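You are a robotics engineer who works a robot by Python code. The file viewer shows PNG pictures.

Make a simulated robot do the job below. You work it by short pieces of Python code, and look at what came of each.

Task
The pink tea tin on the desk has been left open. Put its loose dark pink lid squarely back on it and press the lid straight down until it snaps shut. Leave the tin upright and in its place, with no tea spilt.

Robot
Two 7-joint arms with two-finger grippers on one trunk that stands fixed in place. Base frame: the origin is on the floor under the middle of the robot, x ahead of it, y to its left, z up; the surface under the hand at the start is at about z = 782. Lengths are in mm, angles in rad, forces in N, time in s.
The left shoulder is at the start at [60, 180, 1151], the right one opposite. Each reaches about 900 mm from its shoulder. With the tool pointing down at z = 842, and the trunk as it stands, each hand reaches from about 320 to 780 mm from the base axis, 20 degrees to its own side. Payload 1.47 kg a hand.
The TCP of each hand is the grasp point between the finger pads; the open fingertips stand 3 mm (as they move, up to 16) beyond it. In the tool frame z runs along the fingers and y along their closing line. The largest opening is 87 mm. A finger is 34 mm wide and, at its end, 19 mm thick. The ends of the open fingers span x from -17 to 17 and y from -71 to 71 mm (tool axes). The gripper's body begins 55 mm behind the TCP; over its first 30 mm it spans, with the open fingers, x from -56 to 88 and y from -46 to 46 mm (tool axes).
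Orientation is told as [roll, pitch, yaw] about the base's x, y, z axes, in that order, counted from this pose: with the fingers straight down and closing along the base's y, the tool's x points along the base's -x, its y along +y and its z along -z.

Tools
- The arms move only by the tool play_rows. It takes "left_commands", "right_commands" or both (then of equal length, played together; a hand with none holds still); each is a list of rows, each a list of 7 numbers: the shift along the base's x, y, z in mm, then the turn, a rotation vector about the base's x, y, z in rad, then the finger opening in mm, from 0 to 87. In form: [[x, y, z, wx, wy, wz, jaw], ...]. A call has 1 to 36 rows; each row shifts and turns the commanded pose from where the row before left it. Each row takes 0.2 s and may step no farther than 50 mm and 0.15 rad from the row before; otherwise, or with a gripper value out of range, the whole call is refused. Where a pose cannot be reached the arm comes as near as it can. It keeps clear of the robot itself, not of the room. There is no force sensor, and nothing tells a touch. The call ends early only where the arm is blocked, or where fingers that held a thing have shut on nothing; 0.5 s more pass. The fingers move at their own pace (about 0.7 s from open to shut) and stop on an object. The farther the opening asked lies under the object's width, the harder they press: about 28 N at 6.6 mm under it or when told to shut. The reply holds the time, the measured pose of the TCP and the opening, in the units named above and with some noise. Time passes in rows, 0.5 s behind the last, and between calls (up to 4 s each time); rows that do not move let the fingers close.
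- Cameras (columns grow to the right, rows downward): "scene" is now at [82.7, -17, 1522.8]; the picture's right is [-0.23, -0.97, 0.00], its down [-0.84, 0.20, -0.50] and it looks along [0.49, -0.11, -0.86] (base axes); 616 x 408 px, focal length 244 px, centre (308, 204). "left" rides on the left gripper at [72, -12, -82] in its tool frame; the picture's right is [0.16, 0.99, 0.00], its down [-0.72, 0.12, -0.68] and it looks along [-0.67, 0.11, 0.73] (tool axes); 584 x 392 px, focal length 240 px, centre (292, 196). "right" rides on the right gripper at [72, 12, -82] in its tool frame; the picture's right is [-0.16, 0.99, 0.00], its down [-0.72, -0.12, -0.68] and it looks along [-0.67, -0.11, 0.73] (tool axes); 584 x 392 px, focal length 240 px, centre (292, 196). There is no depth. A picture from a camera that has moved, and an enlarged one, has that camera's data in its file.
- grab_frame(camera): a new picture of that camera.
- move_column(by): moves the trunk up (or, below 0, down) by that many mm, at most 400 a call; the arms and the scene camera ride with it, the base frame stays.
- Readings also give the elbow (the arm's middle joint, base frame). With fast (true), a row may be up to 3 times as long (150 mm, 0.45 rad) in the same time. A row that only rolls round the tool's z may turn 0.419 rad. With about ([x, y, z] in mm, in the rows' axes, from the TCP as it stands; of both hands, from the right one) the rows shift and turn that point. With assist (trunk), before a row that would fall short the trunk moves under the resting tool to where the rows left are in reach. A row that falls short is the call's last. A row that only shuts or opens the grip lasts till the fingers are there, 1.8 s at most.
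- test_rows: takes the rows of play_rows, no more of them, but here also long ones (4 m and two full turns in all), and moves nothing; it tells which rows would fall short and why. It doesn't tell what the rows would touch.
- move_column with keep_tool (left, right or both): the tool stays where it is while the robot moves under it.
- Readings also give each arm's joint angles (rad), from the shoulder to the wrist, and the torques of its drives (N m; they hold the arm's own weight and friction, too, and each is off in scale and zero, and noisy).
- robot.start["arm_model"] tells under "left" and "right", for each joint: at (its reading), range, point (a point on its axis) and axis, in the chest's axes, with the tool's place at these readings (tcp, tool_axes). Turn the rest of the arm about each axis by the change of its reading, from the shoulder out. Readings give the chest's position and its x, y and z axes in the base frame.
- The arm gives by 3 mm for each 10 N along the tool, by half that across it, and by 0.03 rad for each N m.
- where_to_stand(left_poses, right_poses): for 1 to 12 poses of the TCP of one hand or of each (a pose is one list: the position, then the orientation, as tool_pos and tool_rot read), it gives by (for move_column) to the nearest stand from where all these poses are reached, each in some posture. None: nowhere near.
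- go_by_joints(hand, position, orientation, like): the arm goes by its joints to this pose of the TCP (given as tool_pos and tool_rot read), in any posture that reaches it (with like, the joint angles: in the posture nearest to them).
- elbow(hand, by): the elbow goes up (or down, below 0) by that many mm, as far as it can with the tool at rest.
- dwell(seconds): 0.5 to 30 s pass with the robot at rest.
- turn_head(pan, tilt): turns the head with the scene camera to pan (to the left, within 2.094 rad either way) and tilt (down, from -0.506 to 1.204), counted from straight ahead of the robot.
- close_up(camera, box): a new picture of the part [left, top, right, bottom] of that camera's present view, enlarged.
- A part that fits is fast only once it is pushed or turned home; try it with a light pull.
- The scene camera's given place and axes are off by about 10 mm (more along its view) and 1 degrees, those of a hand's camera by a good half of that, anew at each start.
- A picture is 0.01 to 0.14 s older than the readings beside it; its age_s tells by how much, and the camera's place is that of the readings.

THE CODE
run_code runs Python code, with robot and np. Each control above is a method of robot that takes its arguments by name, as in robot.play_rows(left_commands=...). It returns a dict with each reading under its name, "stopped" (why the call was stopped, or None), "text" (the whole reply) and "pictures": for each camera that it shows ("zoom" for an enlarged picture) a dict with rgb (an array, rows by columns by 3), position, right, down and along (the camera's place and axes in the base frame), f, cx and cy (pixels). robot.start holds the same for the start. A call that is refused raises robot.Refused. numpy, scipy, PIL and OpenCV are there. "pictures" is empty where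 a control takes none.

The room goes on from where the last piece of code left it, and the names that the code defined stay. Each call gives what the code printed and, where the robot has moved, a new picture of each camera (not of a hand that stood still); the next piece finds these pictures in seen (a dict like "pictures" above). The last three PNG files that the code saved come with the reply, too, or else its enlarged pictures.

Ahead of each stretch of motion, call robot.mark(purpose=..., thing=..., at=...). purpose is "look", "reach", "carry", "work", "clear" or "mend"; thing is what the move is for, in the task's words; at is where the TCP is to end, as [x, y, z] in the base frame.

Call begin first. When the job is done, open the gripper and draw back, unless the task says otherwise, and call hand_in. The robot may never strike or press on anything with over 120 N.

Request:
begin()

```text
The code runs in /workdir/runs/start0.
t: 0.0
left_tool_pos: [542.2, 128.5, 1123.0]
left_tool_rot: [0.0, 0.0, 0.0]
left_grip_width: 86.8
left_joint angles: [-0.227, 0.478, -0.017, 1.724, -0.387, 1.051, 0.424]
left_joint torques: [-5.7, -15.33, 3.45, -5.87, 0.05, -0.02, -0.01]
left_elbow: [255.4, 243.5, 1454.5]
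right_tool_pos: [557.7, -320.1, 1031.3]
right_tool_rot: [0.0, 0.0, -0.001]
right_grip_width: 86.9
right_joint angles: [0.143, 0.545, -0.096, 1.684, -0.384, 0.873, 0.019]
right_joint torques: [-6.32, -19.03, 3.32, -7.13, 0.04, 0.03, -0.12]
right_elbow: [279.3, -311.7, 1414.1]
trunk travel left (down, up): [-150.0, 80.0]
chest position: [29.3, 1.4, 1150.5]
chest axes: [[1.0, 0.0, 0.0], [0.0, 1.0, 0.0], [0.0, 0.0, 1.0]]
head pan, tilt: [-0.229, 1.042]
at 0 s; pictures: scene, right, left
```

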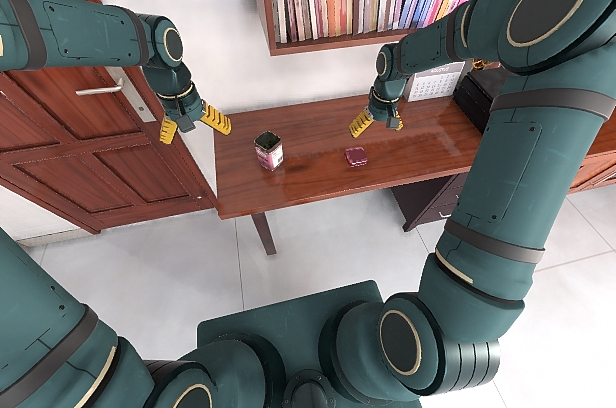

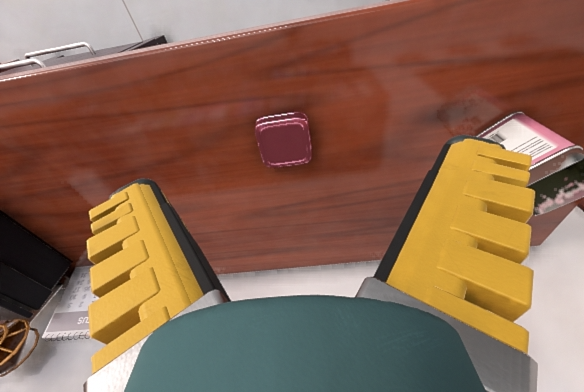

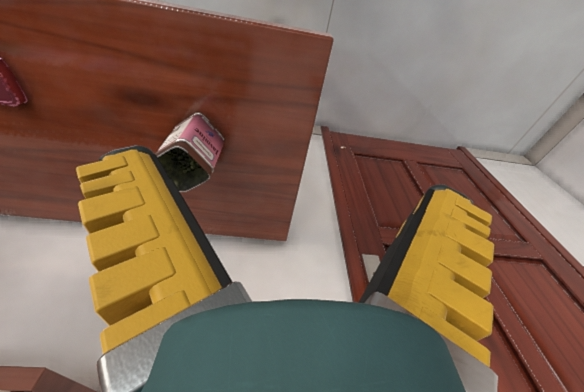

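```python
from PIL import Image
import json
print(robot.start.keys())
print(robot.start["arm_model"])
for k,p in robot.start["pictures"].items():
    print(k,{a:(b if a!='rgb' else b.shape) for a,b in p.items()})
Z={}
def cu(name,cam,box):
    r=robot.close_up(camera=cam,box=box)
    p=r["pictures"]["zoom"]
    Z[name]=p
    Image.fromarray(p["rgb"]).save(name+".png")
    print(name,{a:(b if a!='rgb' else b.shape) for a,b in p.items()})
    return p
cu("s_tin","scene",[235,120,305,180])
cu("s_lid","scene",[325,130,390,180])
cu("r_lid","right",[235,95,335,180])
```

```text
dict_keys(['stopped', 'text', 't', 'left_tool_pos', 'left_tool_rot', 'left_grip_width', 'left_joint angles', 'left_joint torques', 'left_elbow', 'right_tool_pos', 'right_tool_rot', 'right_grip_width', 'right_joint angles', 'right_joint torques', 'right_elbow', 'trunk travel left (down, up)', 'chest position', 'chest axes', 'head pan, tilt', 'pictures', 'arm_model'])
{'left': {'at': [-0.22742, 0.47822, -0.01745, 1.72386, -0.38729, 1.04999, 0.42481], 'range': [[-2.25147, 2.25147], [-1.46608, 2.05949], [-2.56563, 2.56563], [0.03491, 2.56563], [-2.86234, 2.86234], [-2.00713, 2.00713], [-3.00197, 3.00197]], 'point': [[30.0, 122.9, -155.6], [30.0, 179.7, 0.0], [79.0, 202.3, 95.0], [225.8, 242.6, 302.7], [332.4, 210.0, 279.3], [512.9, 128.3, 165.6], [512.9, 128.3, 95.6]], 'axis': [[0.0, 0.3429, 0.9394], [0.2255, 0.9152, -0.3341], [-0.4484, -0.2069, -0.8696], [0.2103, 0.9211, -0.3277], [-0.7902, 0.3575, 0.4977], [0.4122, 0.9111, 0.0], [0.0001, 0.0, 1.0]], 'slides': [False, False, False, False, False, False, False], 'tcp': [512.9, 128.3, -26.8], 'tool_axes': [[-1.0, 0.0, 0.0001], [0.0, 1.0, 0.0], [-0.0001, 0.0, -1.0]]}, 'right': {'at': [0.14277, 0.54384, -0.09582, 1.68389, -0.38432, 0.87336, 0.01937], 'range':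 [[-2.25147, 2.25147], [-1.46608, 2.05949], [-2.56563, 2.56563], [0.03491, 2.56563], [-2.86234, 2.86234], [-2.00713, 2.00713], [-3.00197, 3.00197]], 'point': [[30.0, -122.9, -155.6], [30.0, -179.7, 0.0], [85.9, -219.3, 85.0], [247.6, -312.7, 262.5], [352.6, -324.7, 220.1], [527.7, -321.3, 73.4], [527.7, -321.3, 3.4]], 'axis': [[0.0, 0.3429, -0.9394], [0.1423, 0.9298, 0.3394], [0.5122, -0.3626, 0.7786], [0.2226, 0.9316, 0.2874], [0.7664, 0.0149, -0.6422], [-0.0195, 0.9998, 0.0], [0.0001, 0.0, -1.0]], 'slides': [False, False, False, False, False, False, False], 'tcp': [527.7, -321.3, -119.0], 'tool_axes': [[-1.0, -0.0001, -0.0001], [-0.0001, 1.0, 0.0], [0.0001, 0.0, -1.0]]}}
scene {'position': array([  82.7,  -17. , 1522.8]), 'right': array([-0.2268, -0.9739,  0.    ]), 'down': array([-0.841 ,  0.1958, -0.5044]), 'along': array([ 0.4912, -0.1144, -0.8635]), 'f': 244.4, 'cx': 308.0, 'cy': 204.0, 'age_s': 0.032, 'rgb': (408, 616, 3)}
right {'position': array([ 486.1, -309.2, 1113.1]), 'right': array([0.1575, 0.9876, 0.001 ]), 'down': array([ 0.7234, -0.116 ,  0.6807]), 'along': array([ 0.6724, -0.1065, -0.7326]), 'f': 240.4, 'cx': 292.0, 'cy': 196.0, 'age_s': 0.031, 'rgb': (392, 584, 3)}
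left {'position': array([ 470.1,  114.6, 1206.2]), 'right': array([-1.585e-01,  9.873e-01, -2.000e-04]), 'down': array([0.7234, 0.1162, 0.6805]), 'along': array([ 0.672 ,  0.1078, -0.7327]), 'f': 240.4, 'cx': 292.0, 'cy': 196.0, 'age_s': 0.029, 'rgb': (392, 584, 3)}
s_tin {'position': array([  82.7,  -17. , 1522.8]), 'right': array([-0.2268, -0.9739,  0.    ]), 'down': array([-0.841 ,  0.1958, -0.5044]), 'along': array([ 0.4912, -0.1144, -0.8635]), 'f': 1662.1, 'cx': 566.4, 'cy': 571.2, 'age_s': 0.032, 'rgb': (408, 616, 3)}
s_lid {'position': array([  82.7,  -17. , 1522.8]), 'right': array([-0.2268, -0.9739,  0.    ]), 'down': array([-0.841 ,  0.1958, -0.5044]), 'along': array([ 0.4912, -0.1144, -0.8635]), 'f': 1994.5, 'cx': -95.9, 'cy': 603.8, 'age_s': 0.032, 'rgb': (408, 616, 3)}
r_lid {'position': array([ 486.1, -309.2, 1113.1]), 'right': array([0.1575, 0.9876, 0.001 ]), 'down': array([ 0.7234, -0.116 ,  0.6807]), 'along': array([ 0.6724, -0.1065, -0.7326]), 'f': 1108.8, 'cx': 324.3, 'cy': 465.8, 'age_s': 0.031, 'rgb': (392, 584, 3)}
at 0 s; pictures: s_tin.png, s_lid.png, r_lid.png
```

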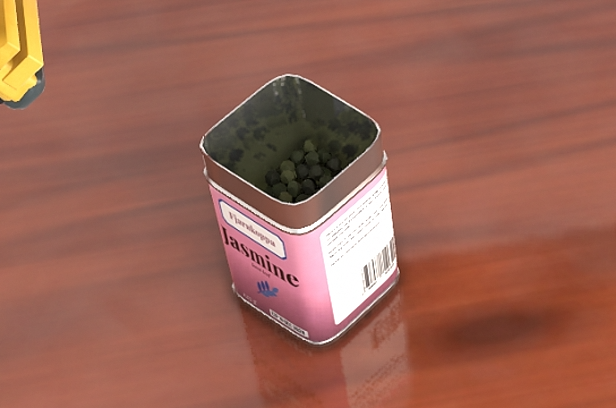

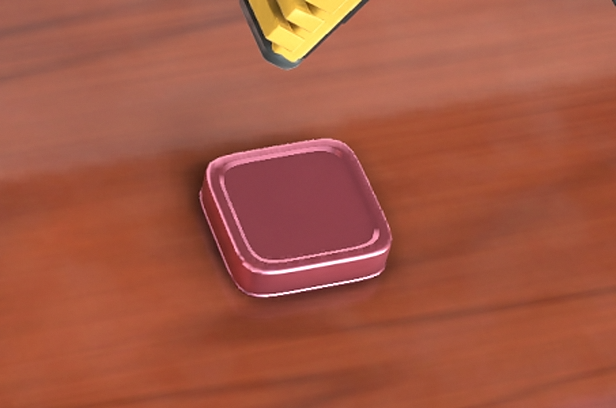

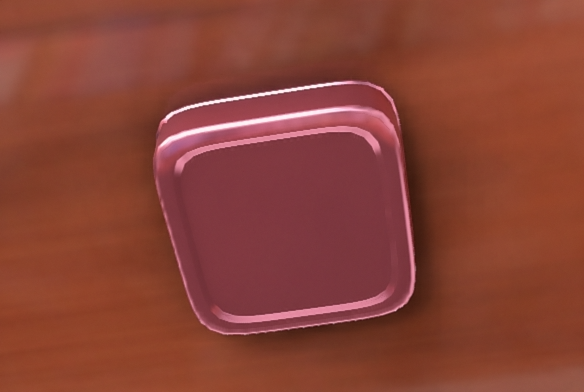

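```python
cu("l_tin","left",[140,100,245,205])
cu("r_tin","right",[460,100,584,230])
cu("l_lid","left",[0,45,90,125])
```

```text
l_tin {'position': array([ 470.1,  114.6, 1206.2]), 'right': array([-1.585e-01,  9.873e-01, -2.000e-04]), 'down': array([0.7234, 0.1162, 0.6805]), 'along': array([ 0.672 ,  0.1078, -0.7327]), 'f': 897.6, 'cx': 663.5, 'cy': 358.4, 'age_s': 0.029, 'rgb': (392, 584, 3)}
r_tin {'position': array([ 486.1, -309.2, 1113.1]), 'right': array([0.1575, 0.9876, 0.001 ]), 'down': array([ 0.7234, -0.116 ,  0.6807]), 'along': array([ 0.6724, -0.1065, -0.7326]), 'f': 725.0, 'cx': -296.5, 'cy': 289.5, 'age_s': 0.031, 'rgb': (392, 584, 3)}
l_lid {'position': array([ 470.1,  114.6, 1206.2]), 'right': array([-1.585e-01,  9.873e-01, -2.000e-04]), 'down': array([0.7234, 0.1162, 0.6805]), 'along': array([ 0.672 ,  0.1078, -0.7327]), 'f': 1178.1, 'cx': 1430.8, 'cy': 739.9, 'age_s': 0.029, 'rgb': (392, 584, 3)}
at 0 s; pictures: l_tin.png, r_tin.png, l_lid.png
```

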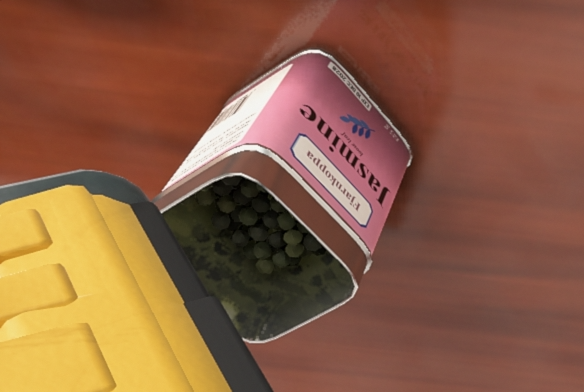

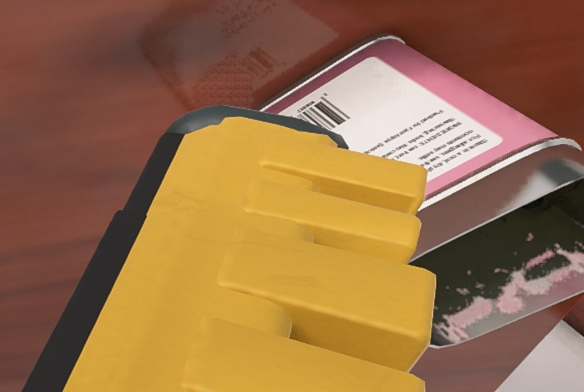

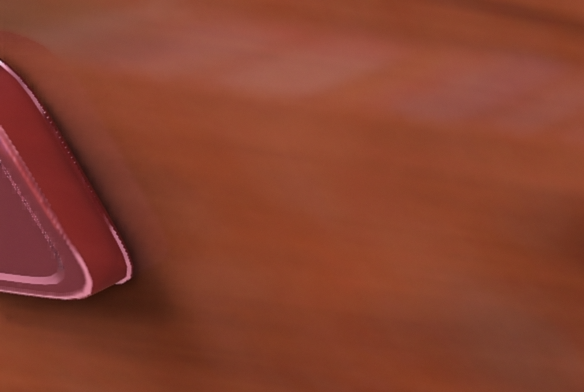

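```python
import cv2
from scipy.optimize import least_squares
from scipy.spatial.transform import Rotation as Rot
np.set_printoptions(precision=2,suppress=True,linewidth=150)
def ray(p,u,v):
    d=np.array(p['along'])+(u-p['cx'])/p['f']*np.array(p['right'])+(v-p['cy'])/p['f']*np.array(p['down'])
    return np.array(p['position'],float),d/np.linalg.norm(d)
def onz(p,u,v,z):
    o,d=ray(p,u,v); return o+d*(z-o[2])/d[2]
def proj(p,X):
    X=np.atleast_2d(X)-np.array(p['position']);z=X@np.array(p['along'])
    return np.c_[p['cx']+p['f']*(X@np.array(p['right']))/z,p['cy']+p['f']*(X@np.array(p['down']))/z]
def tri(obs):
    A=np.zeros((3,3));b=np.zeros(3)
    for p,u,v in obs:
        o,d=ray(p,u,v);M=np.eye(3)-np.outer(d,d);A+=M;b+=M@o
    X=np.linalg.solve(A,b)
    return X,[np.linalg.norm(np.cross(X-ray(p,u,v)[0],ray(p,u,v)[1])) for p,u,v in obs]
print('lid centre',tri([(Z['s_lid'],297,205),(Z['r_lid'],286,224)]))
print('tin near top corner',tri([(Z['s_tin'],296,204),(Z['l_tin'],241,174)]))
print('tin near bottom corner',tri([(Z['s_tin'],319,347),(Z['l_tin'],314,50),(Z['r_tin'],398,38)]))
print('tin left top corner',tri([(Z['s_tin'],202,143),(Z['l_tin'],356,290)]))
print('tin far top corner',tri([(Z['s_tin'],287,75),(Z['l_tin'],255,342)]))
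for z in (860,870,880):
  print(z,[onz(Z['s_tin'],u,v,z) for u,v in [(296,204),(202,143),(287,75),(380,130)]])
for z in (782,797):
  print([onz(Z['r_lid'],u,v,z) for u,v in [(165,145),(388,112),(408,303),(213,330)]])
  print([onz(Z['s_lid'],u,v,z) for u,v in [(212,162),(342,141),(387,250),(250,270)]])
```

```text
lid centre (array([ 677.  , -351.8 ,  784.28]), [np.float64(0.8873307392906582), np.float64(0.8873307392904349)])
tin near top corner (array([677.27, -17.38, 899.86]), [np.float64(2.5667040279826034), np.float64(2.566704027982694)])
tin near bottom corner (array([674.91, -16.97, 791.6 ]), [np.float64(5.665047577439189), np.float64(4.698916613723232), np.float64(1.19464237964487)])
tin left top corner (array([726.41,  23.43, 902.89]), [np.float64(2.5637164709088496), np.float64(2.563716470908842)])
tin far top corner (array([767.13, -25.36, 900.41]), [np.float64(2.1451573770944994), np.float64(2.1451573770943484)])
860 [array([711.86, -16.31, 860.  ]), array([767.22,  26.98, 860.  ]), array([808.23, -25.5 , 860.  ]), array([754.83, -68.92, 860.  ])]
870 [array([702.37, -16.32, 870.  ]), array([756.89,  26.32, 870.  ]), array([797.29, -25.37, 870.  ]), array([744.69, -68.14, 870.  ])]
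880 [array([692.88, -16.33, 880.  ]), array([746.56,  25.65, 880.  ]), array([786.34, -25.24, 880.  ]), array([734.55, -67.35, 880.  ])]
[array([ 642.97, -385.71,  782.  ]), array([ 643.2 , -313.64,  782.  ]), array([ 716.02, -315.13,  782.  ]), array([ 716.55, -386.87,  782.  ])]
[array([ 715.8 , -320.62,  782.  ]), array([ 714.42, -387.82,  782.  ]), array([ 643.04, -385.41,  782.  ]), array([ 646.2 , -317.54,  782.  ])]
[array([ 635.87, -382.24,  797.  ]), array([ 636.08, -313.44,  797.  ]), array([ 705.6 , -314.86,  797.  ]), array([ 706.11, -383.35,  797.  ])]
[array([ 702.98, -314.47,  797.  ]), array([ 701.63, -380.31,  797.  ]), array([ 631.69, -377.95,  797.  ]), array([ 634.79, -311.45,  797.  ])]
at 0 s; pictures: none, as the robot has not moved
```

```python
print(robot.where_to_stand(right_poses=[[670,-347,792,0,0,0],[670,-347,880,0,0,0],[722,-21,960,0,0,0.7],[722,-21,880,0,0,0.7]])["text"])
print(robot.test_rows(right_commands=[[112,-27,-150,0,0,0,87],[0,0,-90,0,0,0,87],[0,0,100,0,0,0,60],[52,326,80,0,0,0.7,60],[0,0,-90,0,0,0,60]])["text"])
cu("r_lid2","right",[250,105,320,173])
cu("s_tin2","scene",[245,126,293,174])
cu("s_area","scene",[300,20,500,190])
```

```text
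by: None
every row is in reach
r_lid2 {'position': array([ 486.1, -309.2, 1113.1]), 'right': array([0.16, 0.99, 0.  ]), 'down': array([ 0.72, -0.12,  0.68]), 'along': array([ 0.67, -0.11, -0.73]), 'f': 1386.0, 'cx': 332.4, 'cy': 524.6, 'age_s': 0.031, 'rgb': (392, 584, 3)}
s_tin2 {'position': array([  82.7,  -17. , 1522.8]), 'right': array([-0.23, -0.97,  0.  ]), 'down': array([-0.84,  0.2 , -0.5 ]), 'along': array([ 0.49, -0.11, -0.86]), 'f': 2077.6, 'cx': 639.5, 'cy': 663.0, 'age_s': 0.032, 'rgb': (408, 616, 3)}
s_area {'position': array([  82.7,  -17. , 1522.8]), 'right': array([-0.23, -0.97,  0.  ]), 'down': array([-0.84,  0.2 , -0.5 ]), 'along': array([ 0.49, -0.11, -0.86]), 'f': 586.6, 'cx': 87.2, 'cy': 441.6, 'age_s': 0.032, 'rgb': (408, 616, 3)}
at 0 s; pictures: scene, r_lid2.png, s_tin2.png, s_area.png
```

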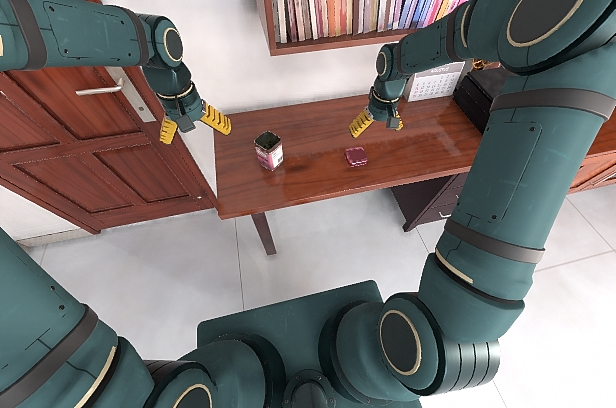

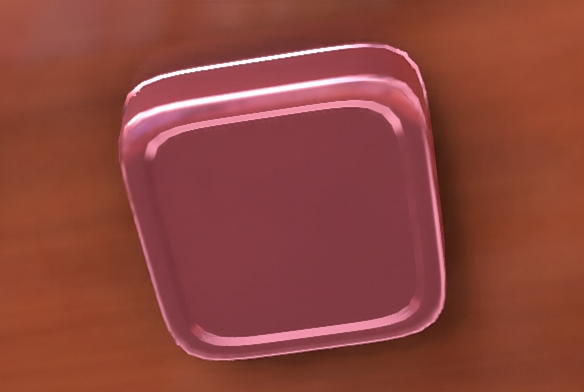

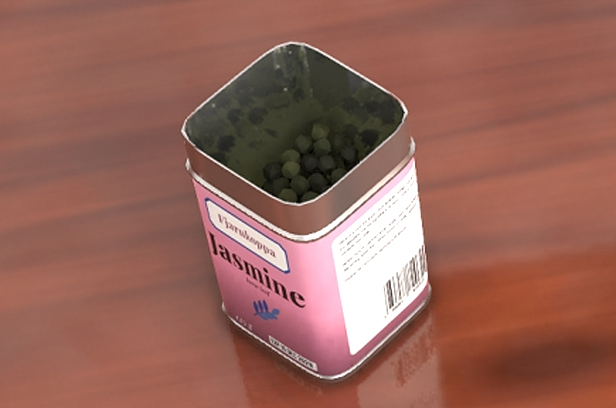

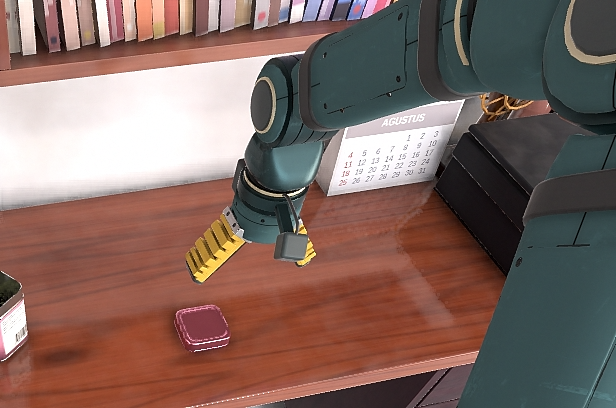

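```python
S0=robot.start["pictures"]
for pose in [[670,-347,792,0,0,0],[670,-347,880,0,0,0],[722,-21,960,0,0,0.7],[722,-21,880,0,0,0.7]]:
    print(pose,robot.where_to_stand(right_poses=[pose])["text"])
print('desk front-left',tri([(S0['scene'],220,216),(S0['left'],333,37)]))
print('desk back-left',tri([(S0['scene'],214,117),(S0['left'],286,240)]), onz(S0['left'],286,240,782))
print('desk back', onz(S0['right'],300,267,782),onz(S0['scene'],300,103,782))
cu("s_shelf","scene",[240,0,340,70])
cu("l_shelf","left",[0,320,110,392])
cu("s_desk","scene",[190,95,290,230])
```

```text
[670, -347, 792, 0, 0, 0] by: -100.0
[670, -347, 880, 0, 0, 0] by: 0.0
[722, -21, 960, 0, 0, 0.7] by: None
[722, -21, 880, 0, 0, 0.7] by: None
desk front-left (array([530.54, 188.67, 774.8 ]), [np.float64(1.3860699994509056), np.float64(1.3860699994508716)])
desk back-left (array([1011.76,  184.59,  798.81]), [np.float64(0.08963034286531876), np.float64(0.0896303428651382)]) [1033.96  187.44  782.  ]
desk back [1041.3  -376.41  782.  ] [1039.64 -201.83  782.  ]
s_shelf {'position': array([  82.7,  -17. , 1522.8]), 'right': array([-0.23, -0.97,  0.  ]), 'down': array([-0.84,  0.2 , -0.5 ]), 'along': array([ 0.49, -0.11, -0.86]), 'f': 1424.7, 'cx': 412.9, 'cy': 1189.0, 'age_s': 0.032, 'rgb': (408, 616, 3)}
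l_shelf {'position': array([ 470.1,  114.6, 1206.2]), 'right': array([-0.16,  0.99, -0.  ]), 'down': array([0.72, 0.12, 0.68]), 'along': array([ 0.67,  0.11, -0.73]), 'f': 1276.4, 'cx': 1550.3, 'cy': -648.6, 'age_s': 0.029, 'rgb': (392, 584, 3)}
s_desk {'position': array([  82.7,  -17. , 1522.8]), 'right': array([-0.23, -0.97,  0.  ]), 'down': array([-0.84,  0.2 , -0.5 ]), 'along': array([ 0.49, -0.11, -0.86]), 'f': 738.7, 'cx': 513.5, 'cy': 329.4, 'age_s': 0.032, 'rgb': (408, 616, 3)}
at 0 s; pictures: scene, s_shelf.png, l_shelf.png, s_desk.png
```

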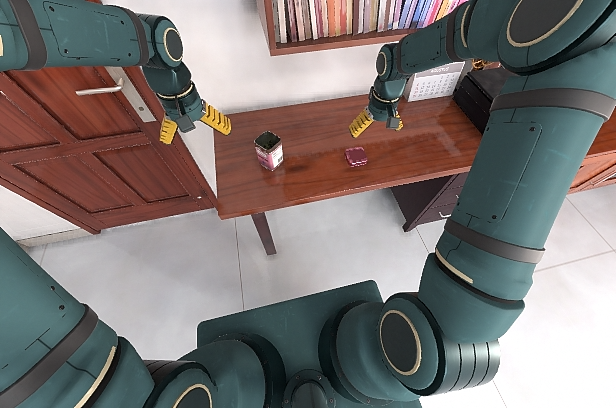

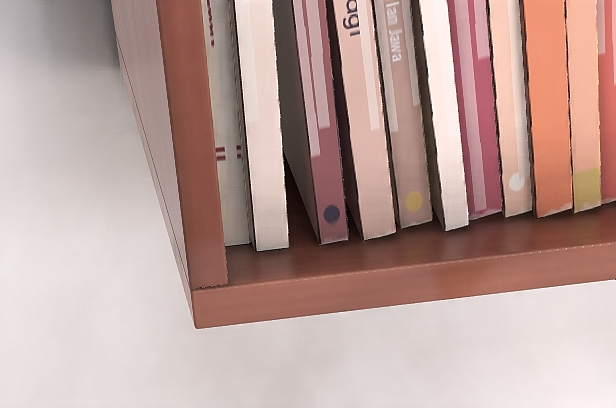

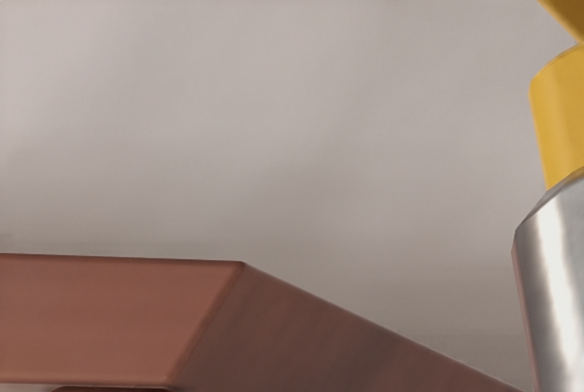

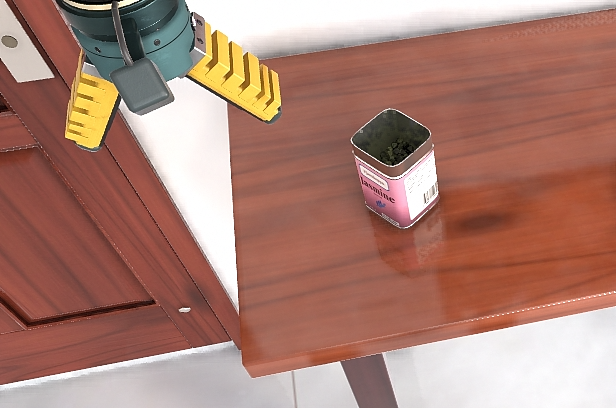

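```python
print('shelf corner',tri([(Z['s_shelf'],195,327),(Z['l_shelf'],243,262)]))
for yaw in (-0.87,-0.4,0,0.35,0.7,1.0):
    print(yaw,[robot.where_to_stand(right_poses=[[722,-21,z,0,0,yaw]])["text"] for z in (885,940)])
for yaw in (-1.57,0,1.57):
    print(yaw,robot.where_to_stand(right_poses=[[670,-347,792,0,0,yaw]])["text"])
AM=robot.start["arm_model"]
def fk(side,q,chest):
    m=AM[side];T=np.eye(4);pts=[];axs=[]
    for i in range(7):
        a=np.array(m['axis'][i]);a=a/np.linalg.norm(a);p=np.array(m['point'][i])
        pts.append(T[:3,:3]@p+T[:3,3]+chest);axs.append(T[:3,:3]@a)
        R=Rot.from_rotvec(a*(q[i]-m['at'][i])).as_matrix()
        E=np.eye(4);E[:3,:3]=R;E[:3,3]=p-R@p;T=T@E
    return T[:3,:3]@np.array(m['tcp'])+T[:3,3]+chest,T[:3,:3]@np.array(m['tool_axes']).T,np.array(pts),np.array(axs)
R0=np.diag([-1.,1,-1])
def Rtool(rpy): return Rot.from_euler('xyz',rpy).as_matrix()@R0
def ik(side,pos,rpy,q0,chest):
    rg=np.array(AM[side]['range'])
    def f(q):
        p,R,_,_=fk(side,q,chest)
        return np.r_[p-pos,300*Rot.from_matrix(R@Rtool(rpy).T).as_rotvec(),0.5*(q-q0)]
    s=least_squares(f,q0,bounds=(rg[:,0],rg[:,1]));return s.x,np.linalg.norm(s.fun[:6])
ch=np.array(robot.start['chest position'])
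for dz in (0,-50,-100,-140):
    q=np.array(robot.start['right_joint angles'])
    for pos,yaw in [([670,-347,792],0),([722,-21,940],0.7),([722,-21,885],0.7),([722,-21,885],-0.87)]:
        q,e=ik('right',np.array(pos),[0,0,yaw],q,ch+[0,0,dz]);print(dz,pos,yaw,q,round(e,2))
```

```text
shelf corner (array([ 777.08,  -72.74, 1149.17]), [np.float64(1.0644512320983013), np.float64(1.0644512320979398)])
-0.87 ['by: None', 'by: None']
-0.4 ['by: None', 'by: None']
0 ['by: None', 'by: None']
0.35 ['by: None', 'by: None']
0.7 ['by: None', 'by: None']
1.0 ['by: None', 'by: None']
-1.57 by: -100.0
0 by: -100.0
1.57 by: -100.0
0 [670, -347, 792] 0 [ 0.31  1.26 -0.06  0.97 -0.37  0.84 -0.09] 0.0
0 [722, -21, 940] 0.7 [-0.19  1.33  0.06  0.72 -0.43  1.2  -0.31] 0.0
0 [722, -21, 885] 0.7 [-0.17  1.42  0.05  0.68 -0.44  1.14 -0.32] 0.0
0 [722, -21, 885] -0.87 [-0.24  1.43 -0.19  0.68 -0.17  1.11  1.16] 0.0
-50 [670, -347, 792] 0 [ 0.28  1.15 -0.06  1.05 -0.36  0.87 -0.08] 0.0
-50 [722, -21, 940] 0.7 [-0.21  1.26  0.06  0.72 -0.42  1.27 -0.32] 0.0
-50 [722, -21, 885] 0.7 [-0.19  1.34  0.06  0.72 -0.43  1.19 -0.31] 0.0
-50 [722, -21, 885] -0.87 [-0.27  1.34 -0.2   0.72 -0.16  1.17  1.16] 0.0
-100 [670, -347, 792] 0 [ 0.26  1.05 -0.06  1.09 -0.36  0.92 -0.08] 0.0
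-100 [722, -21, 940] 0.7 [-0.24  1.22  0.06  0.67 -0.41  1.37 -0.33] 0.0
-100 [722, -21, 885] 0.7 [-0.21  1.27  0.06  0.72 -0.41  1.27 -0.32] 0.0
-100 [722, -21, 885] -0.87 [-0.3   1.27 -0.2   0.72 -0.16  1.24  1.16] 0.0
-140 [670, -347, 792] 0 [ 0.24  0.99 -0.06  1.11 -0.35  0.98 -0.08] 0.0
-140 [722, -21, 940] 0.7 [-0.26  1.2   0.06  0.59 -0.39  1.47 -0.35] 0.0
-140 [722, -21, 885] 0.7 [-0.24  1.23  0.05  0.69 -0.4   1.34 -0.33] 0.0
-140 [722, -21, 885] -0.87 [-0.32  1.23 -0.2   0.69 -0.16  1.32  1.16] 0.0
at 0 s; pictures: scene
```

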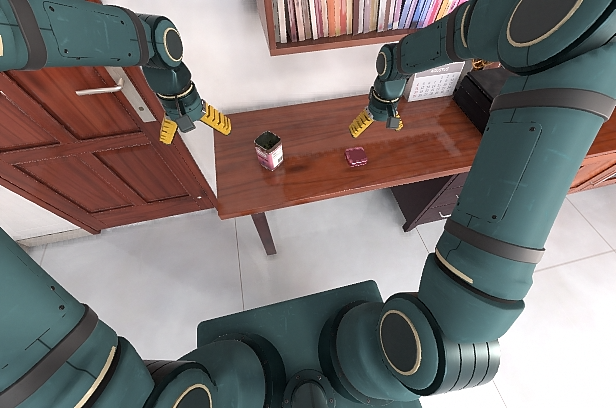

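```python
cmd={'pos':np.array(robot.start['right_tool_pos'],float),'R':np.eye(3)}
LOG=[]
def ease(n):
    t=np.linspace(0,1,n+1);return 0.5*(t+ (3*t**2-2*t**3)) if n<4 else 3*t**2-2*t**3
def rows_to(pos,rpy,jaw,n):
    s=np.diff(ease(n));d=np.array(pos,float)-cmd['pos']
    w=Rot.from_matrix(Rot.from_euler('xyz',rpy).as_matrix()@cmd['R'].T).as_rotvec()
    return [[*(d*k),*(w*k),jaw] for k in s]
def play(rows,**kw):
    rows=[[float(x) for x in r] for r in rows]
    r=robot.play_rows(right_commands=rows,**kw)
    for q in rows:
        cmd['pos']=cmd['pos']+q[:3];cmd['R']=Rot.from_rotvec(q[3:6]).as_matrix()@cmd['R']
    LOG.append((cmd['pos'].copy(),r))
    print('cmd',cmd['pos'],Rot.from_matrix(cmd['R']).as_euler('xyz').round(4).tolist(),'stopped',r['stopped'])
    for k in ('t','right_tool_pos','right_tool_rot','right_grip_width','right_joint angles','right_joint torques','chest position'): print(' ',k,r.get(k))
    return r
robot.mark(purpose="reach",thing="dark pink lid",at=[670,-348,795])
r=play(rows_to([668,-348,850],[0,0,0],87,9))
print(r['text'])
```

```text
cmd [ 668. -348.  850.] [0.0, 0.0, 0.0] stopped None
  t 2.2
  right_tool_pos [667.6, -348.7, 850.6]
  right_tool_rot [0.0, 0.001, -0.001]
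  right_grip_width 86.9
  right_joint angles [0.274, 1.126, -0.077, 1.07, -0.349, 0.871, -0.087]
  right_joint torques [-8.36, -26.09, 2.14, -6.86, -0.03, -0.04, -0.07]
  chest position [29.3, 1.4, 1150.5]
t: 2.2
left_tool_pos: [542.2, 128.6, 1123.1]
left_tool_rot: [0.0, 0.0, 0.0]
left_grip_width: 86.8
left_joint angles: [-0.227, 0.478, -0.017, 1.724, -0.387, 1.051, 0.424]
left_joint torques: [-5.23, -15.24, 3.52, -5.96, -0.02, -0.04, 0.02]
left_elbow: [255.4, 243.5, 1454.5]
right_tool_pos: [667.6, -348.7, 850.6]
right_tool_rot: [0.0, 0.001, -0.001]
right_grip_width: 86.9
right_joint angles: [0.274, 1.126, -0.077, 1.07, -0.349, 0.871, -0.087]
right_joint torques: [-8.36, -26.09, 2.14, -6.86, -0.03, -0.04, -0.07]
right_elbow: [389.8, -313.7, 1233.1]
right joints allow a turn about the tool's z of: [3.665, -3.142]
trunk travel left (down, up): [-150.0, 80.0]
chest position: [29.3, 1.4, 1150.5]
chest axes: [[1.0, 0.0, 0.0], [0.0, 1.0, 0.0], [0.0, 0.0, 1.0]]
head pan, tilt: [-0.229, 1.042]
at 2 s; pictures: scene, right
```

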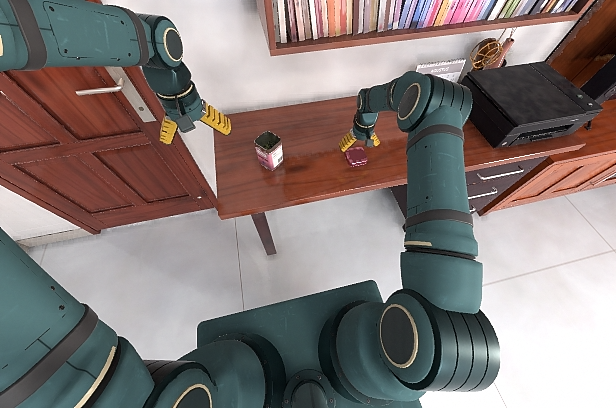

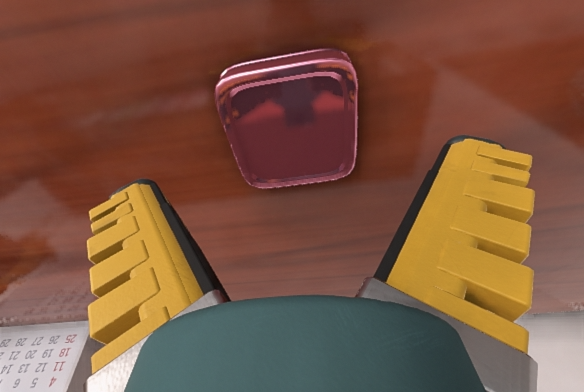

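```python
S1=dict(seen)
cu("r_lid3","right",[200,38,375,200])
cu("r_fL","right",[80,165,240,310])
cu("r_fR","right",[350,125,545,310])
```

```text
r_lid3 {'position': array([ 596.6, -335.5,  932.7]), 'right': array([ 0.16,  0.99, -0.  ]), 'down': array([ 0.72, -0.12,  0.68]), 'along': array([ 0.67, -0.11, -0.73]), 'f': 581.8, 'cx': 302.9, 'cy': 382.3, 'age_s': 0.027, 'rgb': (392, 584, 3)}
r_fL {'position': array([ 596.6, -335.5,  932.7]), 'right': array([ 0.16,  0.99, -0.  ]), 'down': array([ 0.72, -0.12,  0.68]), 'along': array([ 0.67, -0.11, -0.73]), 'f': 650.0, 'cx': 648.9, 'cy': 83.8, 'age_s': 0.027, 'rgb': (392, 584, 3)}
r_fR {'position': array([ 596.6, -335.5,  932.7]), 'right': array([ 0.16,  0.99, -0.  ]), 'down': array([ 0.72, -0.12,  0.68]), 'along': array([ 0.67, -0.11, -0.73]), 'f': 509.4, 'cx': -34.7, 'cy': 150.4, 'age_s': 0.027, 'rgb': (392, 584, 3)}
at 2 s; pictures: r_lid3.png, r_fL.png, r_fR.png
```

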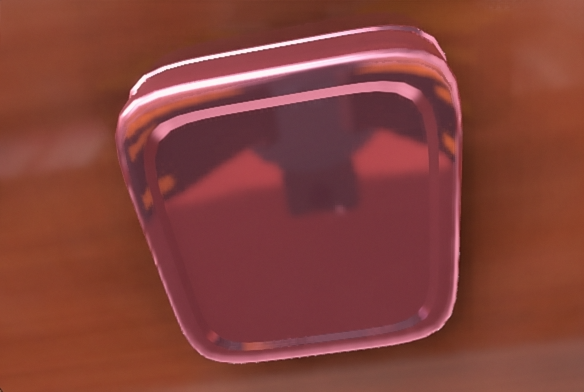

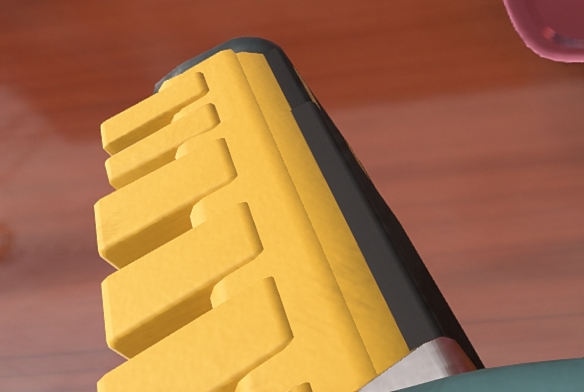

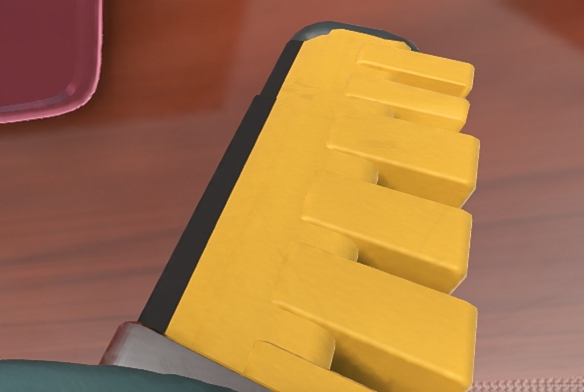

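```python
def intool(p,r,side='right'):
    R=Rtool(r[side+'_tool_rot']);t=np.array(r[side+'_tool_pos'])
    q=dict(p);q['position']=R.T@(np.array(p['position'])-t)
    for k in('right','down','along'):q[k]=R.T@np.array(p[k])
    return q
def onx(p,u,v,x):
    o,d=ray(p,u,v); return o+d*(x-o[0])/d[0]
r1=r
fL=intool(Z['r_fL'],r);fR=intool(Z['r_fR'],r)
print(fL['position'],fL['along'])
for x in (17,15,13):
  print('x',x)
  print(' L',[onx(fL,u,v,x) for u,v in [(264,55),(291,110),(408,350),(314,101),(280,45)]])
  print(' R',[onx(fR,u,v,x) for u,v in [(303,42),(276,97),(165,333),(256,95),(289,42)]])
cu("s_lhand","scene",[150,85,240,150])
cu("r_fL2","right",[100,170,180,230])
cu("r_fR2","right",[415,128,510,195])
```

```text
[ 71.1   13.13 -82.03] [-0.67 -0.11  0.73]
x 17
 L [array([ 17.  , -54.85,  -6.54]), array([ 17.  , -44.59, -19.94]), array([ 17.  , -17.79, -55.03]), array([ 17.  , -41.77, -18.64]), array([ 17.  , -53.15,  -4.48])]
 R [array([17.  , 62.91, -5.6 ]), array([ 17.  ,  52.82, -19.07]), array([ 17.  ,  26.15, -55.36]), array([ 17.  ,  50.3 , -18.03]), array([17.  , 60.88, -5.07])]
x 15
 L [array([ 15.  , -57.36,  -3.75]), array([ 15.  , -46.72, -17.64]), array([ 15.  , -18.93, -54.03]), array([ 15. , -43.8, -16.3]), array([ 15.  , -55.6 ,  -1.61])]
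 R [array([15.  , 64.75, -2.78]), array([ 15.  ,  54.28, -16.74]), array([ 15.  ,  26.63, -54.37]), array([ 15.  ,  51.68, -15.67]), array([15.  , 62.64, -2.23])]
x 13
 L [array([ 13.  , -59.87,  -0.96]), array([ 13.  , -48.86, -15.35]), array([ 13.  , -20.07, -53.03]), array([ 13.  , -45.83, -13.96]), array([ 13.  , -58.05,   1.26])]
 R [array([13.  , 66.59,  0.05]), array([ 13.  ,  55.75, -14.42]), array([ 13.  ,  27.12, -53.38]), array([ 13.  ,  53.05, -13.3 ]), array([13.  , 64.41,  0.62])]
s_lhand {'position': array([  82.7,  -16.9, 1522.8]), 'right': array([-0.23, -0.97,  0.  ]), 'down': array([-0.84,  0.2 , -0.5 ]), 'along': array([ 0.49, -0.11, -0.86]), 'f': 1534.3, 'cx': 1017.3, 'cy': 747.0, 'age_s': 0.028, 'rgb': (408, 616, 3)}
r_fL2 {'position': array([ 596.6, -335.5,  932.7]), 'right': array([ 0.16,  0.99, -0.  ]), 'down': array([ 0.72, -0.12,  0.68]), 'along': array([ 0.67, -0.11, -0.73]), 'f': 1570.8, 'cx': 1285.1, 'cy': 169.9, 'age_s': 0.027, 'rgb': (392, 584, 3)}
r_fR2 {'position': array([ 596.6, -335.5,  932.7]), 'right': array([ 0.16,  0.99, -0.  ]), 'down': array([ 0.72, -0.12,  0.68]), 'along': array([ 0.67, -0.11, -0.73]), 'f': 1406.7, 'cx': -705.6, 'cy': 397.9, 'age_s': 0.027, 'rgb': (392, 584, 3)}
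at 2 s; pictures: s_lhand.png, r_fL2.png, r_fR2.png
```

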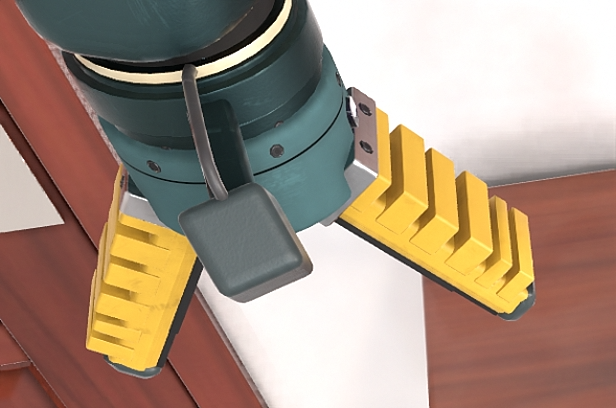

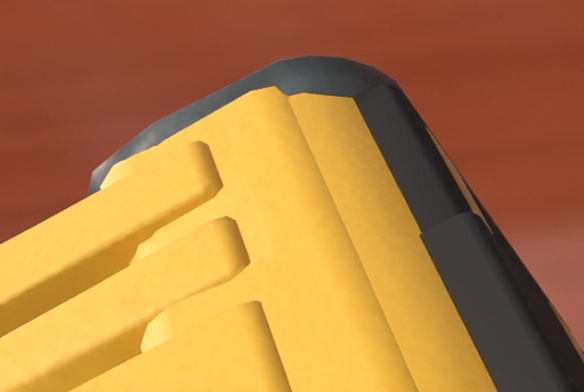

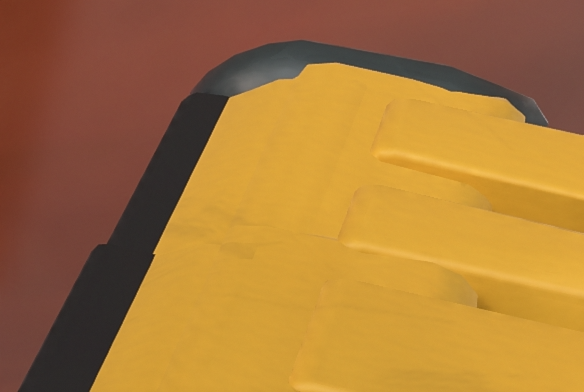

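```python
from scipy.spatial import ConvexHull
from scipy import ndimage as ndi
def rsq(a,rc,n=12,b=None):
    b=a if b is None else b
    P=[]
    for k,(sx,sy) in enumerate([(1,1),(-1,1),(-1,-1),(1,-1)]):
        t=np.linspace(0,np.pi/2,n)+k*np.pi/2
        P.append(np.c_[sx*(a-rc)+rc*np.cos(t),sy*(b-rc)+rc*np.sin(t)])
    return np.vstack(P)
def ring(x,y,z,yaw,a,rc,dz=0,tilt=(0,0),b=None):
    P=rsq(a,rc,b=b);P=np.c_[P,np.full(len(P),dz)]
    return Rot.from_euler('xyz',[tilt[0],tilt[1],yaw]).apply(P)+[x,y,z]
def polyd(poly,pts):
    A=poly;B=np.roll(poly,-1,0);d=B-A
    t=np.clip(((pts[:,None]-A)*d).sum(2)/np.maximum((d*d).sum(1),1e-9),0,1)
    v=pts[:,None]-(A+t[...,None]*d);D=np.linalg.norm(v,axis=2);i=D.argmin(1);j=np.arange(len(pts))
    area=np.sign((A[:,0]*B[:,1]-A[:,1]*B[:,0]).sum())
    s=-np.sign(d[i,0]*v[j,i,1]-d[i,1]*v[j,i,0])*area
    return D[j,i]*s
def hull(P): return P[ConvexHull(P).vertices]
def lidmask(p):
    im=cv2.GaussianBlur(p['rgb'],(0,0),0.8).astype(float)
    m=((im[...,2]-im[...,1])/(im[...,0]+20)>-0.06)
    m=ndi.binary_fill_holes(ndi.binary_closing(m,iterations=2));m=ndi.binary_opening(m,iterations=4)
    l,n=ndi.label(m);k=l[m.shape[0]//2,m.shape[1]//2];m=(l==k).astype(np.uint8)
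    c=max(cv2.findContours(m,cv2.RETR_EXTERNAL,cv2.CHAIN_APPROX_NONE)[0],key=len)[:,0,:].astype(float)
    return c[::4]+0.5
def lidpts(x,y,z0,yaw,a,rc,h,fil=2.5,bead=0.6,tilt=(0,0)):
    L=[ring(x,y,z0,yaw,a+bead,rc+bead,0.7,tilt),ring(x,y,z0,yaw,a,rc,0,tilt)]
    for t in np.linspace(0,np.pi/2,5):
        k=fil*(1-np.cos(t));L.append(ring(x,y,z0,yaw,a-k,rc-k,h-fil+fil*np.sin(t),tilt))
    return np.vstack(L)
def draw(p,polys,pts=None,name=None,sc=2):
    im=cv2.resize(p['rgb'],None,fx=sc,fy=sc,interpolation=cv2.INTER_CUBIC)
    for P in polys: cv2.polylines(im,[np.round((P*sc-0.5)*16).astype(np.int32)],True,(0,255,0),1,cv2.LINE_AA,4)
    if pts is not None:
        for u,v in pts: cv2.circle(im,(int(u*sc),int(v*sc)),1,(0,255,255),-1)
    if name: Image.fromarray(im).save(name)
    return im
C={k:lidmask(Z[k]) for k in('r_lid2','r_lid3','s_lid')}
def f(x):
    P=lidpts(*x[:7]);o=[]
    for k in('r_lid2','r_lid3'): o.append(polyd(hull(proj(Z[k],P)),C[k]))
    o.append(0.5*polyd(hull(proj(Z['s_lid'],P))+x[7:9],C['s_lid']))
    return np.concatenate(o)
s=least_squares(f,[670,-348,782,0,37,11,18,0,0],loss='soft_l1',x_scale=[1,1,1,.02,1,1,1,3,3]);print(s.x.round(3).tolist(),np.median(abs(s.fun)))
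lid=s.x.copy()
for k in C: draw(Z[k],[hull(proj(Z[k],lidpts(*lid[:7])))+(lid[7:9] if k[0]=='s' else 0)],C[k],'fit_'+k+'.png')
sl=intool(Z['s_lhand'],r,'left')
print([onx(sl,u,v,0) for u,v in [(162,370),(503,318),(105,358),(535,292)]],[onx(sl,u,v,15) for u,v in [(162,370),(503,318),(105,358),(535,292),(198,270),(337,221)]])
print(onx(fL,155,88,15),onx(fR,417,50,15),onx(fL,250,37,12),onx(fR,328,22,12))
```

```text
[665.63, -347.91, 783.318, -0.02, 38.657, 17.473, 23.111, -7.479, 7.467] 2.0638726751214684
[array([ 0.  , 66.53, 12.52]), array([  0.  , -55.43,  13.99]), array([-0.  , 81.71,  3.  ]), array([  0.  , -69.85,   4.3 ])] [array([15.  , 59.61, -0.93]), array([ 15.  , -58.37,   0.48]), array([ 15.  ,  74.29, -10.15]), array([ 15.  , -72.32,  -8.89]), array([ 15.  ,  29.88, -40.24]), array([ 15.  , -19.1 , -50.95])]
[ 15.   -73.3   -8.71] [15.   79.57 -9.18] [ 12.   -66.5    6.25] [12.   74.6   6.97]
at 2 s; pictures: fit_r_lid2.png, fit_r_lid3.png, fit_s_lid.png
```

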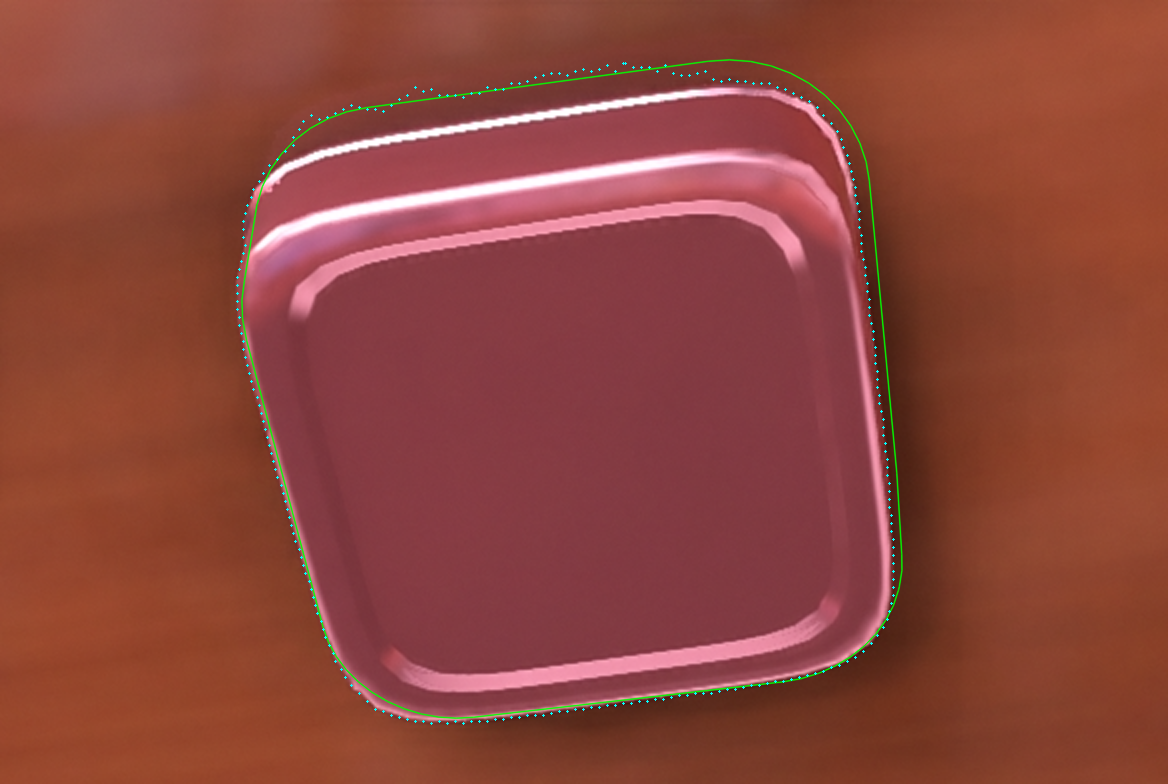

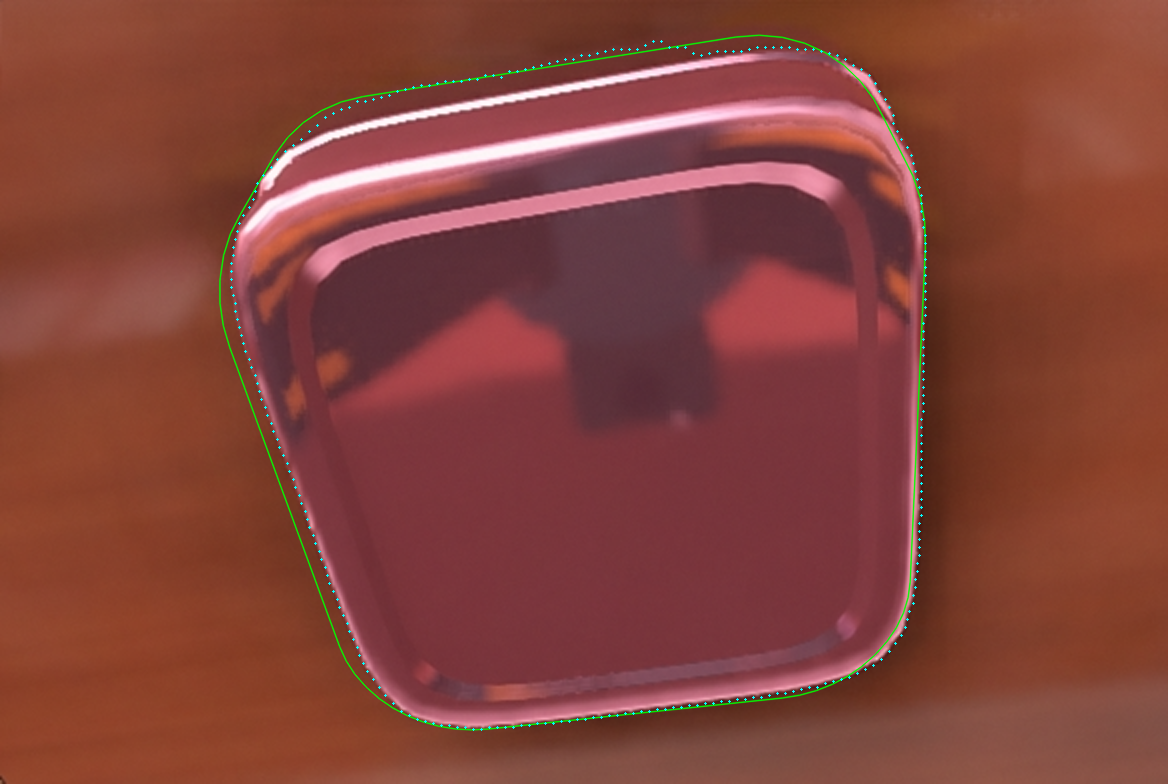

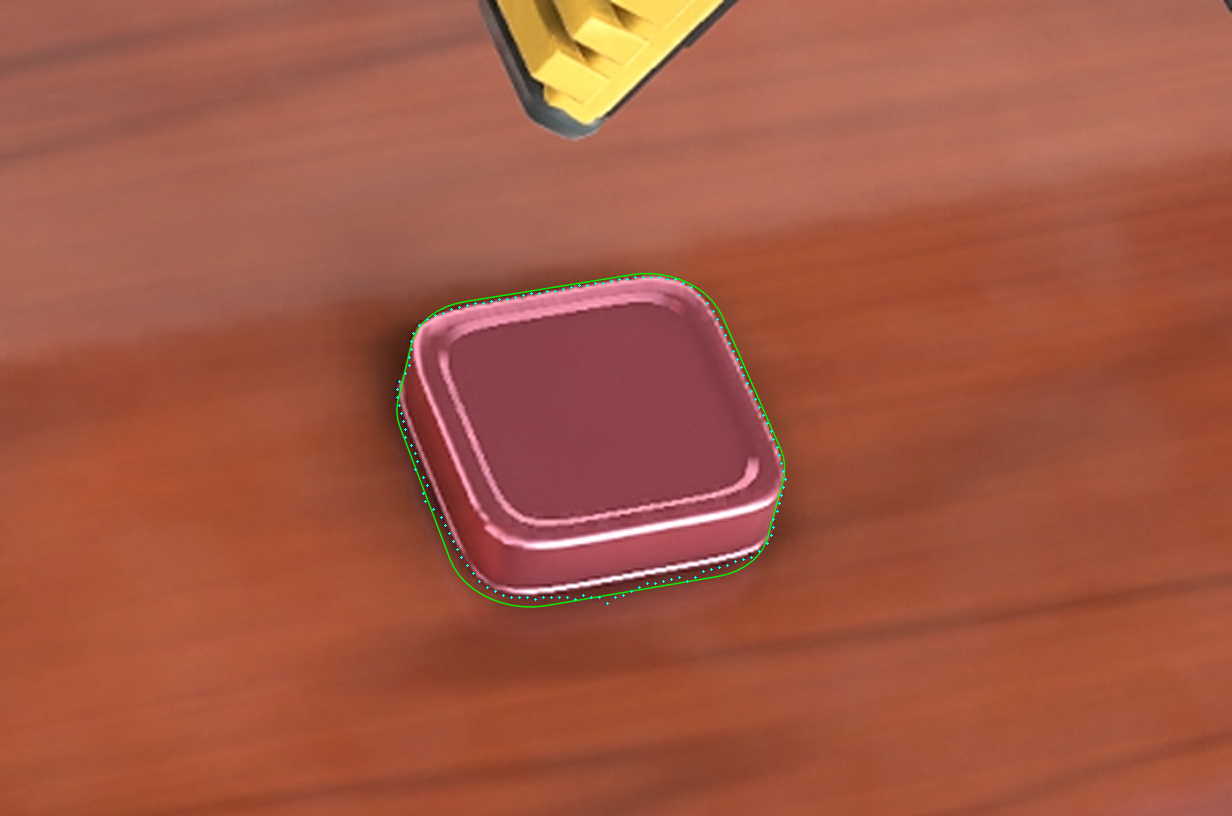

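```python
def resample(poly,step):
    P=np.vstack([poly,poly[:1]]);s=np.r_[0,np.cumsum(np.linalg.norm(np.diff(P,axis=0),axis=1))]
    t=np.arange(0,s[-1],step);Q=np.c_[np.interp(t,s,P[:,0]),np.interp(t,s,P[:,1])]
    T=np.roll(Q,-1,0)-np.roll(Q,1,0);T/=np.linalg.norm(T,axis=1)[:,None];N=np.c_[T[:,1],-T[:,0]]
    if ((Q-Q.mean(0))*N).sum()<0:N=-N
    return Q,N
def snap(img,poly,k,mode='fall',step=5,thr=4,keep=None):
    Q,N=resample(poly,step);ts=np.arange(-k,k+.01,0.25);out=[]
    img=cv2.GaussianBlur(img.astype(np.float32),(0,0),0.8)
    for q,n in zip(Q,N):
        if keep is not None and not keep(q): continue
        if not(3<q[0]<img.shape[1]-3 and 3<q[1]<img.shape[0]-3): continue
        tt=np.array([-n[1],n[0]])
        pr=np.mean([ndi.map_coordinates(img,[(q[1]+o*tt[1]+ts*n[1]-.5),(q[0]+o*tt[0]+ts*n[0]-.5)],order=1,mode='nearest') for o in(-1.5,0,1.5)],0)
        g={'fall':-np.gradient(pr)*4,'rise':np.gradient(pr)*4,'ridge':pr-np.median(pr),'any':abs(np.gradient(pr))*4}[mode]
        i=g.argmax()
        if g[i]>thr and 0<i<len(ts)-1: out.append(q+ts[i]*n)
    return np.array(out)
def adj(p,w=(0,0,0),t=(0,0,0)):
    # w: rotation in the camera's own axes, t: shift in base axes
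    M=np.c_[p['right'],p['down'],p['along']]@Rot.from_rotvec(w).as_matrix()
    q=dict(p);q['right'],q['down'],q['along']=M.T;q['position']=np.array(p['position'])+t;return q
C={k:snap(Z[k]['rgb'][...,2],hull(lidmask(Z[k])),16,thr=5) for k in('r_lid2','r_lid3','s_lid')}
def cams(x): return {'r_lid2':adj(Z['r_lid2'],x[9:12],x[12:15]),'r_lid3':adj(Z['r_lid3'],x[9:12]),'s_lid':adj(Z['s_lid'],[x[7],x[8],0])}
def f(x):
    P=lidpts(*x[:7],fil=x[15]);c=cams(x)
    o=[polyd(hull(proj(c[k],P)),C[k])*0.4 for k in C]
    o+=[x[7:9]/0.02,x[9:12]/0.007,x[12:15]/1.0,[(x[15]-2.5)/1]]
    return np.concatenate(o)
x=np.r_[668,-348,782,0,37,13,18,np.zeros(8),2.5]
for it in range(3):
    s=least_squares(f,x,loss='soft_l1',x_scale='jac');x=s.x;c=cams(x)
    C={k:snap(Z[k]['rgb'][...,2],hull(proj(c[k],lidpts(*x[:7],fil=x[15]))),5,thr=4) for k in C}
    print(x.round(3).tolist(),np.median(abs(s.fun)))
print('sd',np.sqrt(np.diag(np.linalg.inv(s.jac.T@s.jac))).round(3).tolist())
lid=x.copy()
for k in C: draw(Z[k],[hull(proj(c[k],lidpts(*lid[:7],fil=x[15])))],C[k],'fit_'+k+'.png')
```

```text
[665.568, -345.877, 787.819, -0.003, 37.302, 13.823, 18.601, 0.004, 0.002, -0.0, 0.005, 0.004, -0.333, 0.952, -1.026, 0.856] 0.2516051114579901
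[665.72, -345.62, 787.489, -0.0, 37.532, 14.017, 18.639, 0.004, 0.001, 0.001, 0.007, 0.003, -0.423, 0.548, -0.497, 1.518] 0.2131719298971879
[665.721, -345.61, 787.491, 0.0, 37.537, 13.998, 18.649, 0.004, 0.001, 0.001, 0.007, 0.003, -0.421, 0.54, -0.495, 1.568] 0.20121510609539645
sd [0.573, 0.64, 0.554, 0.006, 0.161, 0.281, 0.718, 0.001, 0.001, 0.004, 0.005, 0.005, 0.73, 0.907, 0.825, 1.084]
at 2 s; pictures: fit_r_lid2.png, fit_r_lid3.png, fit_s_lid.png
```

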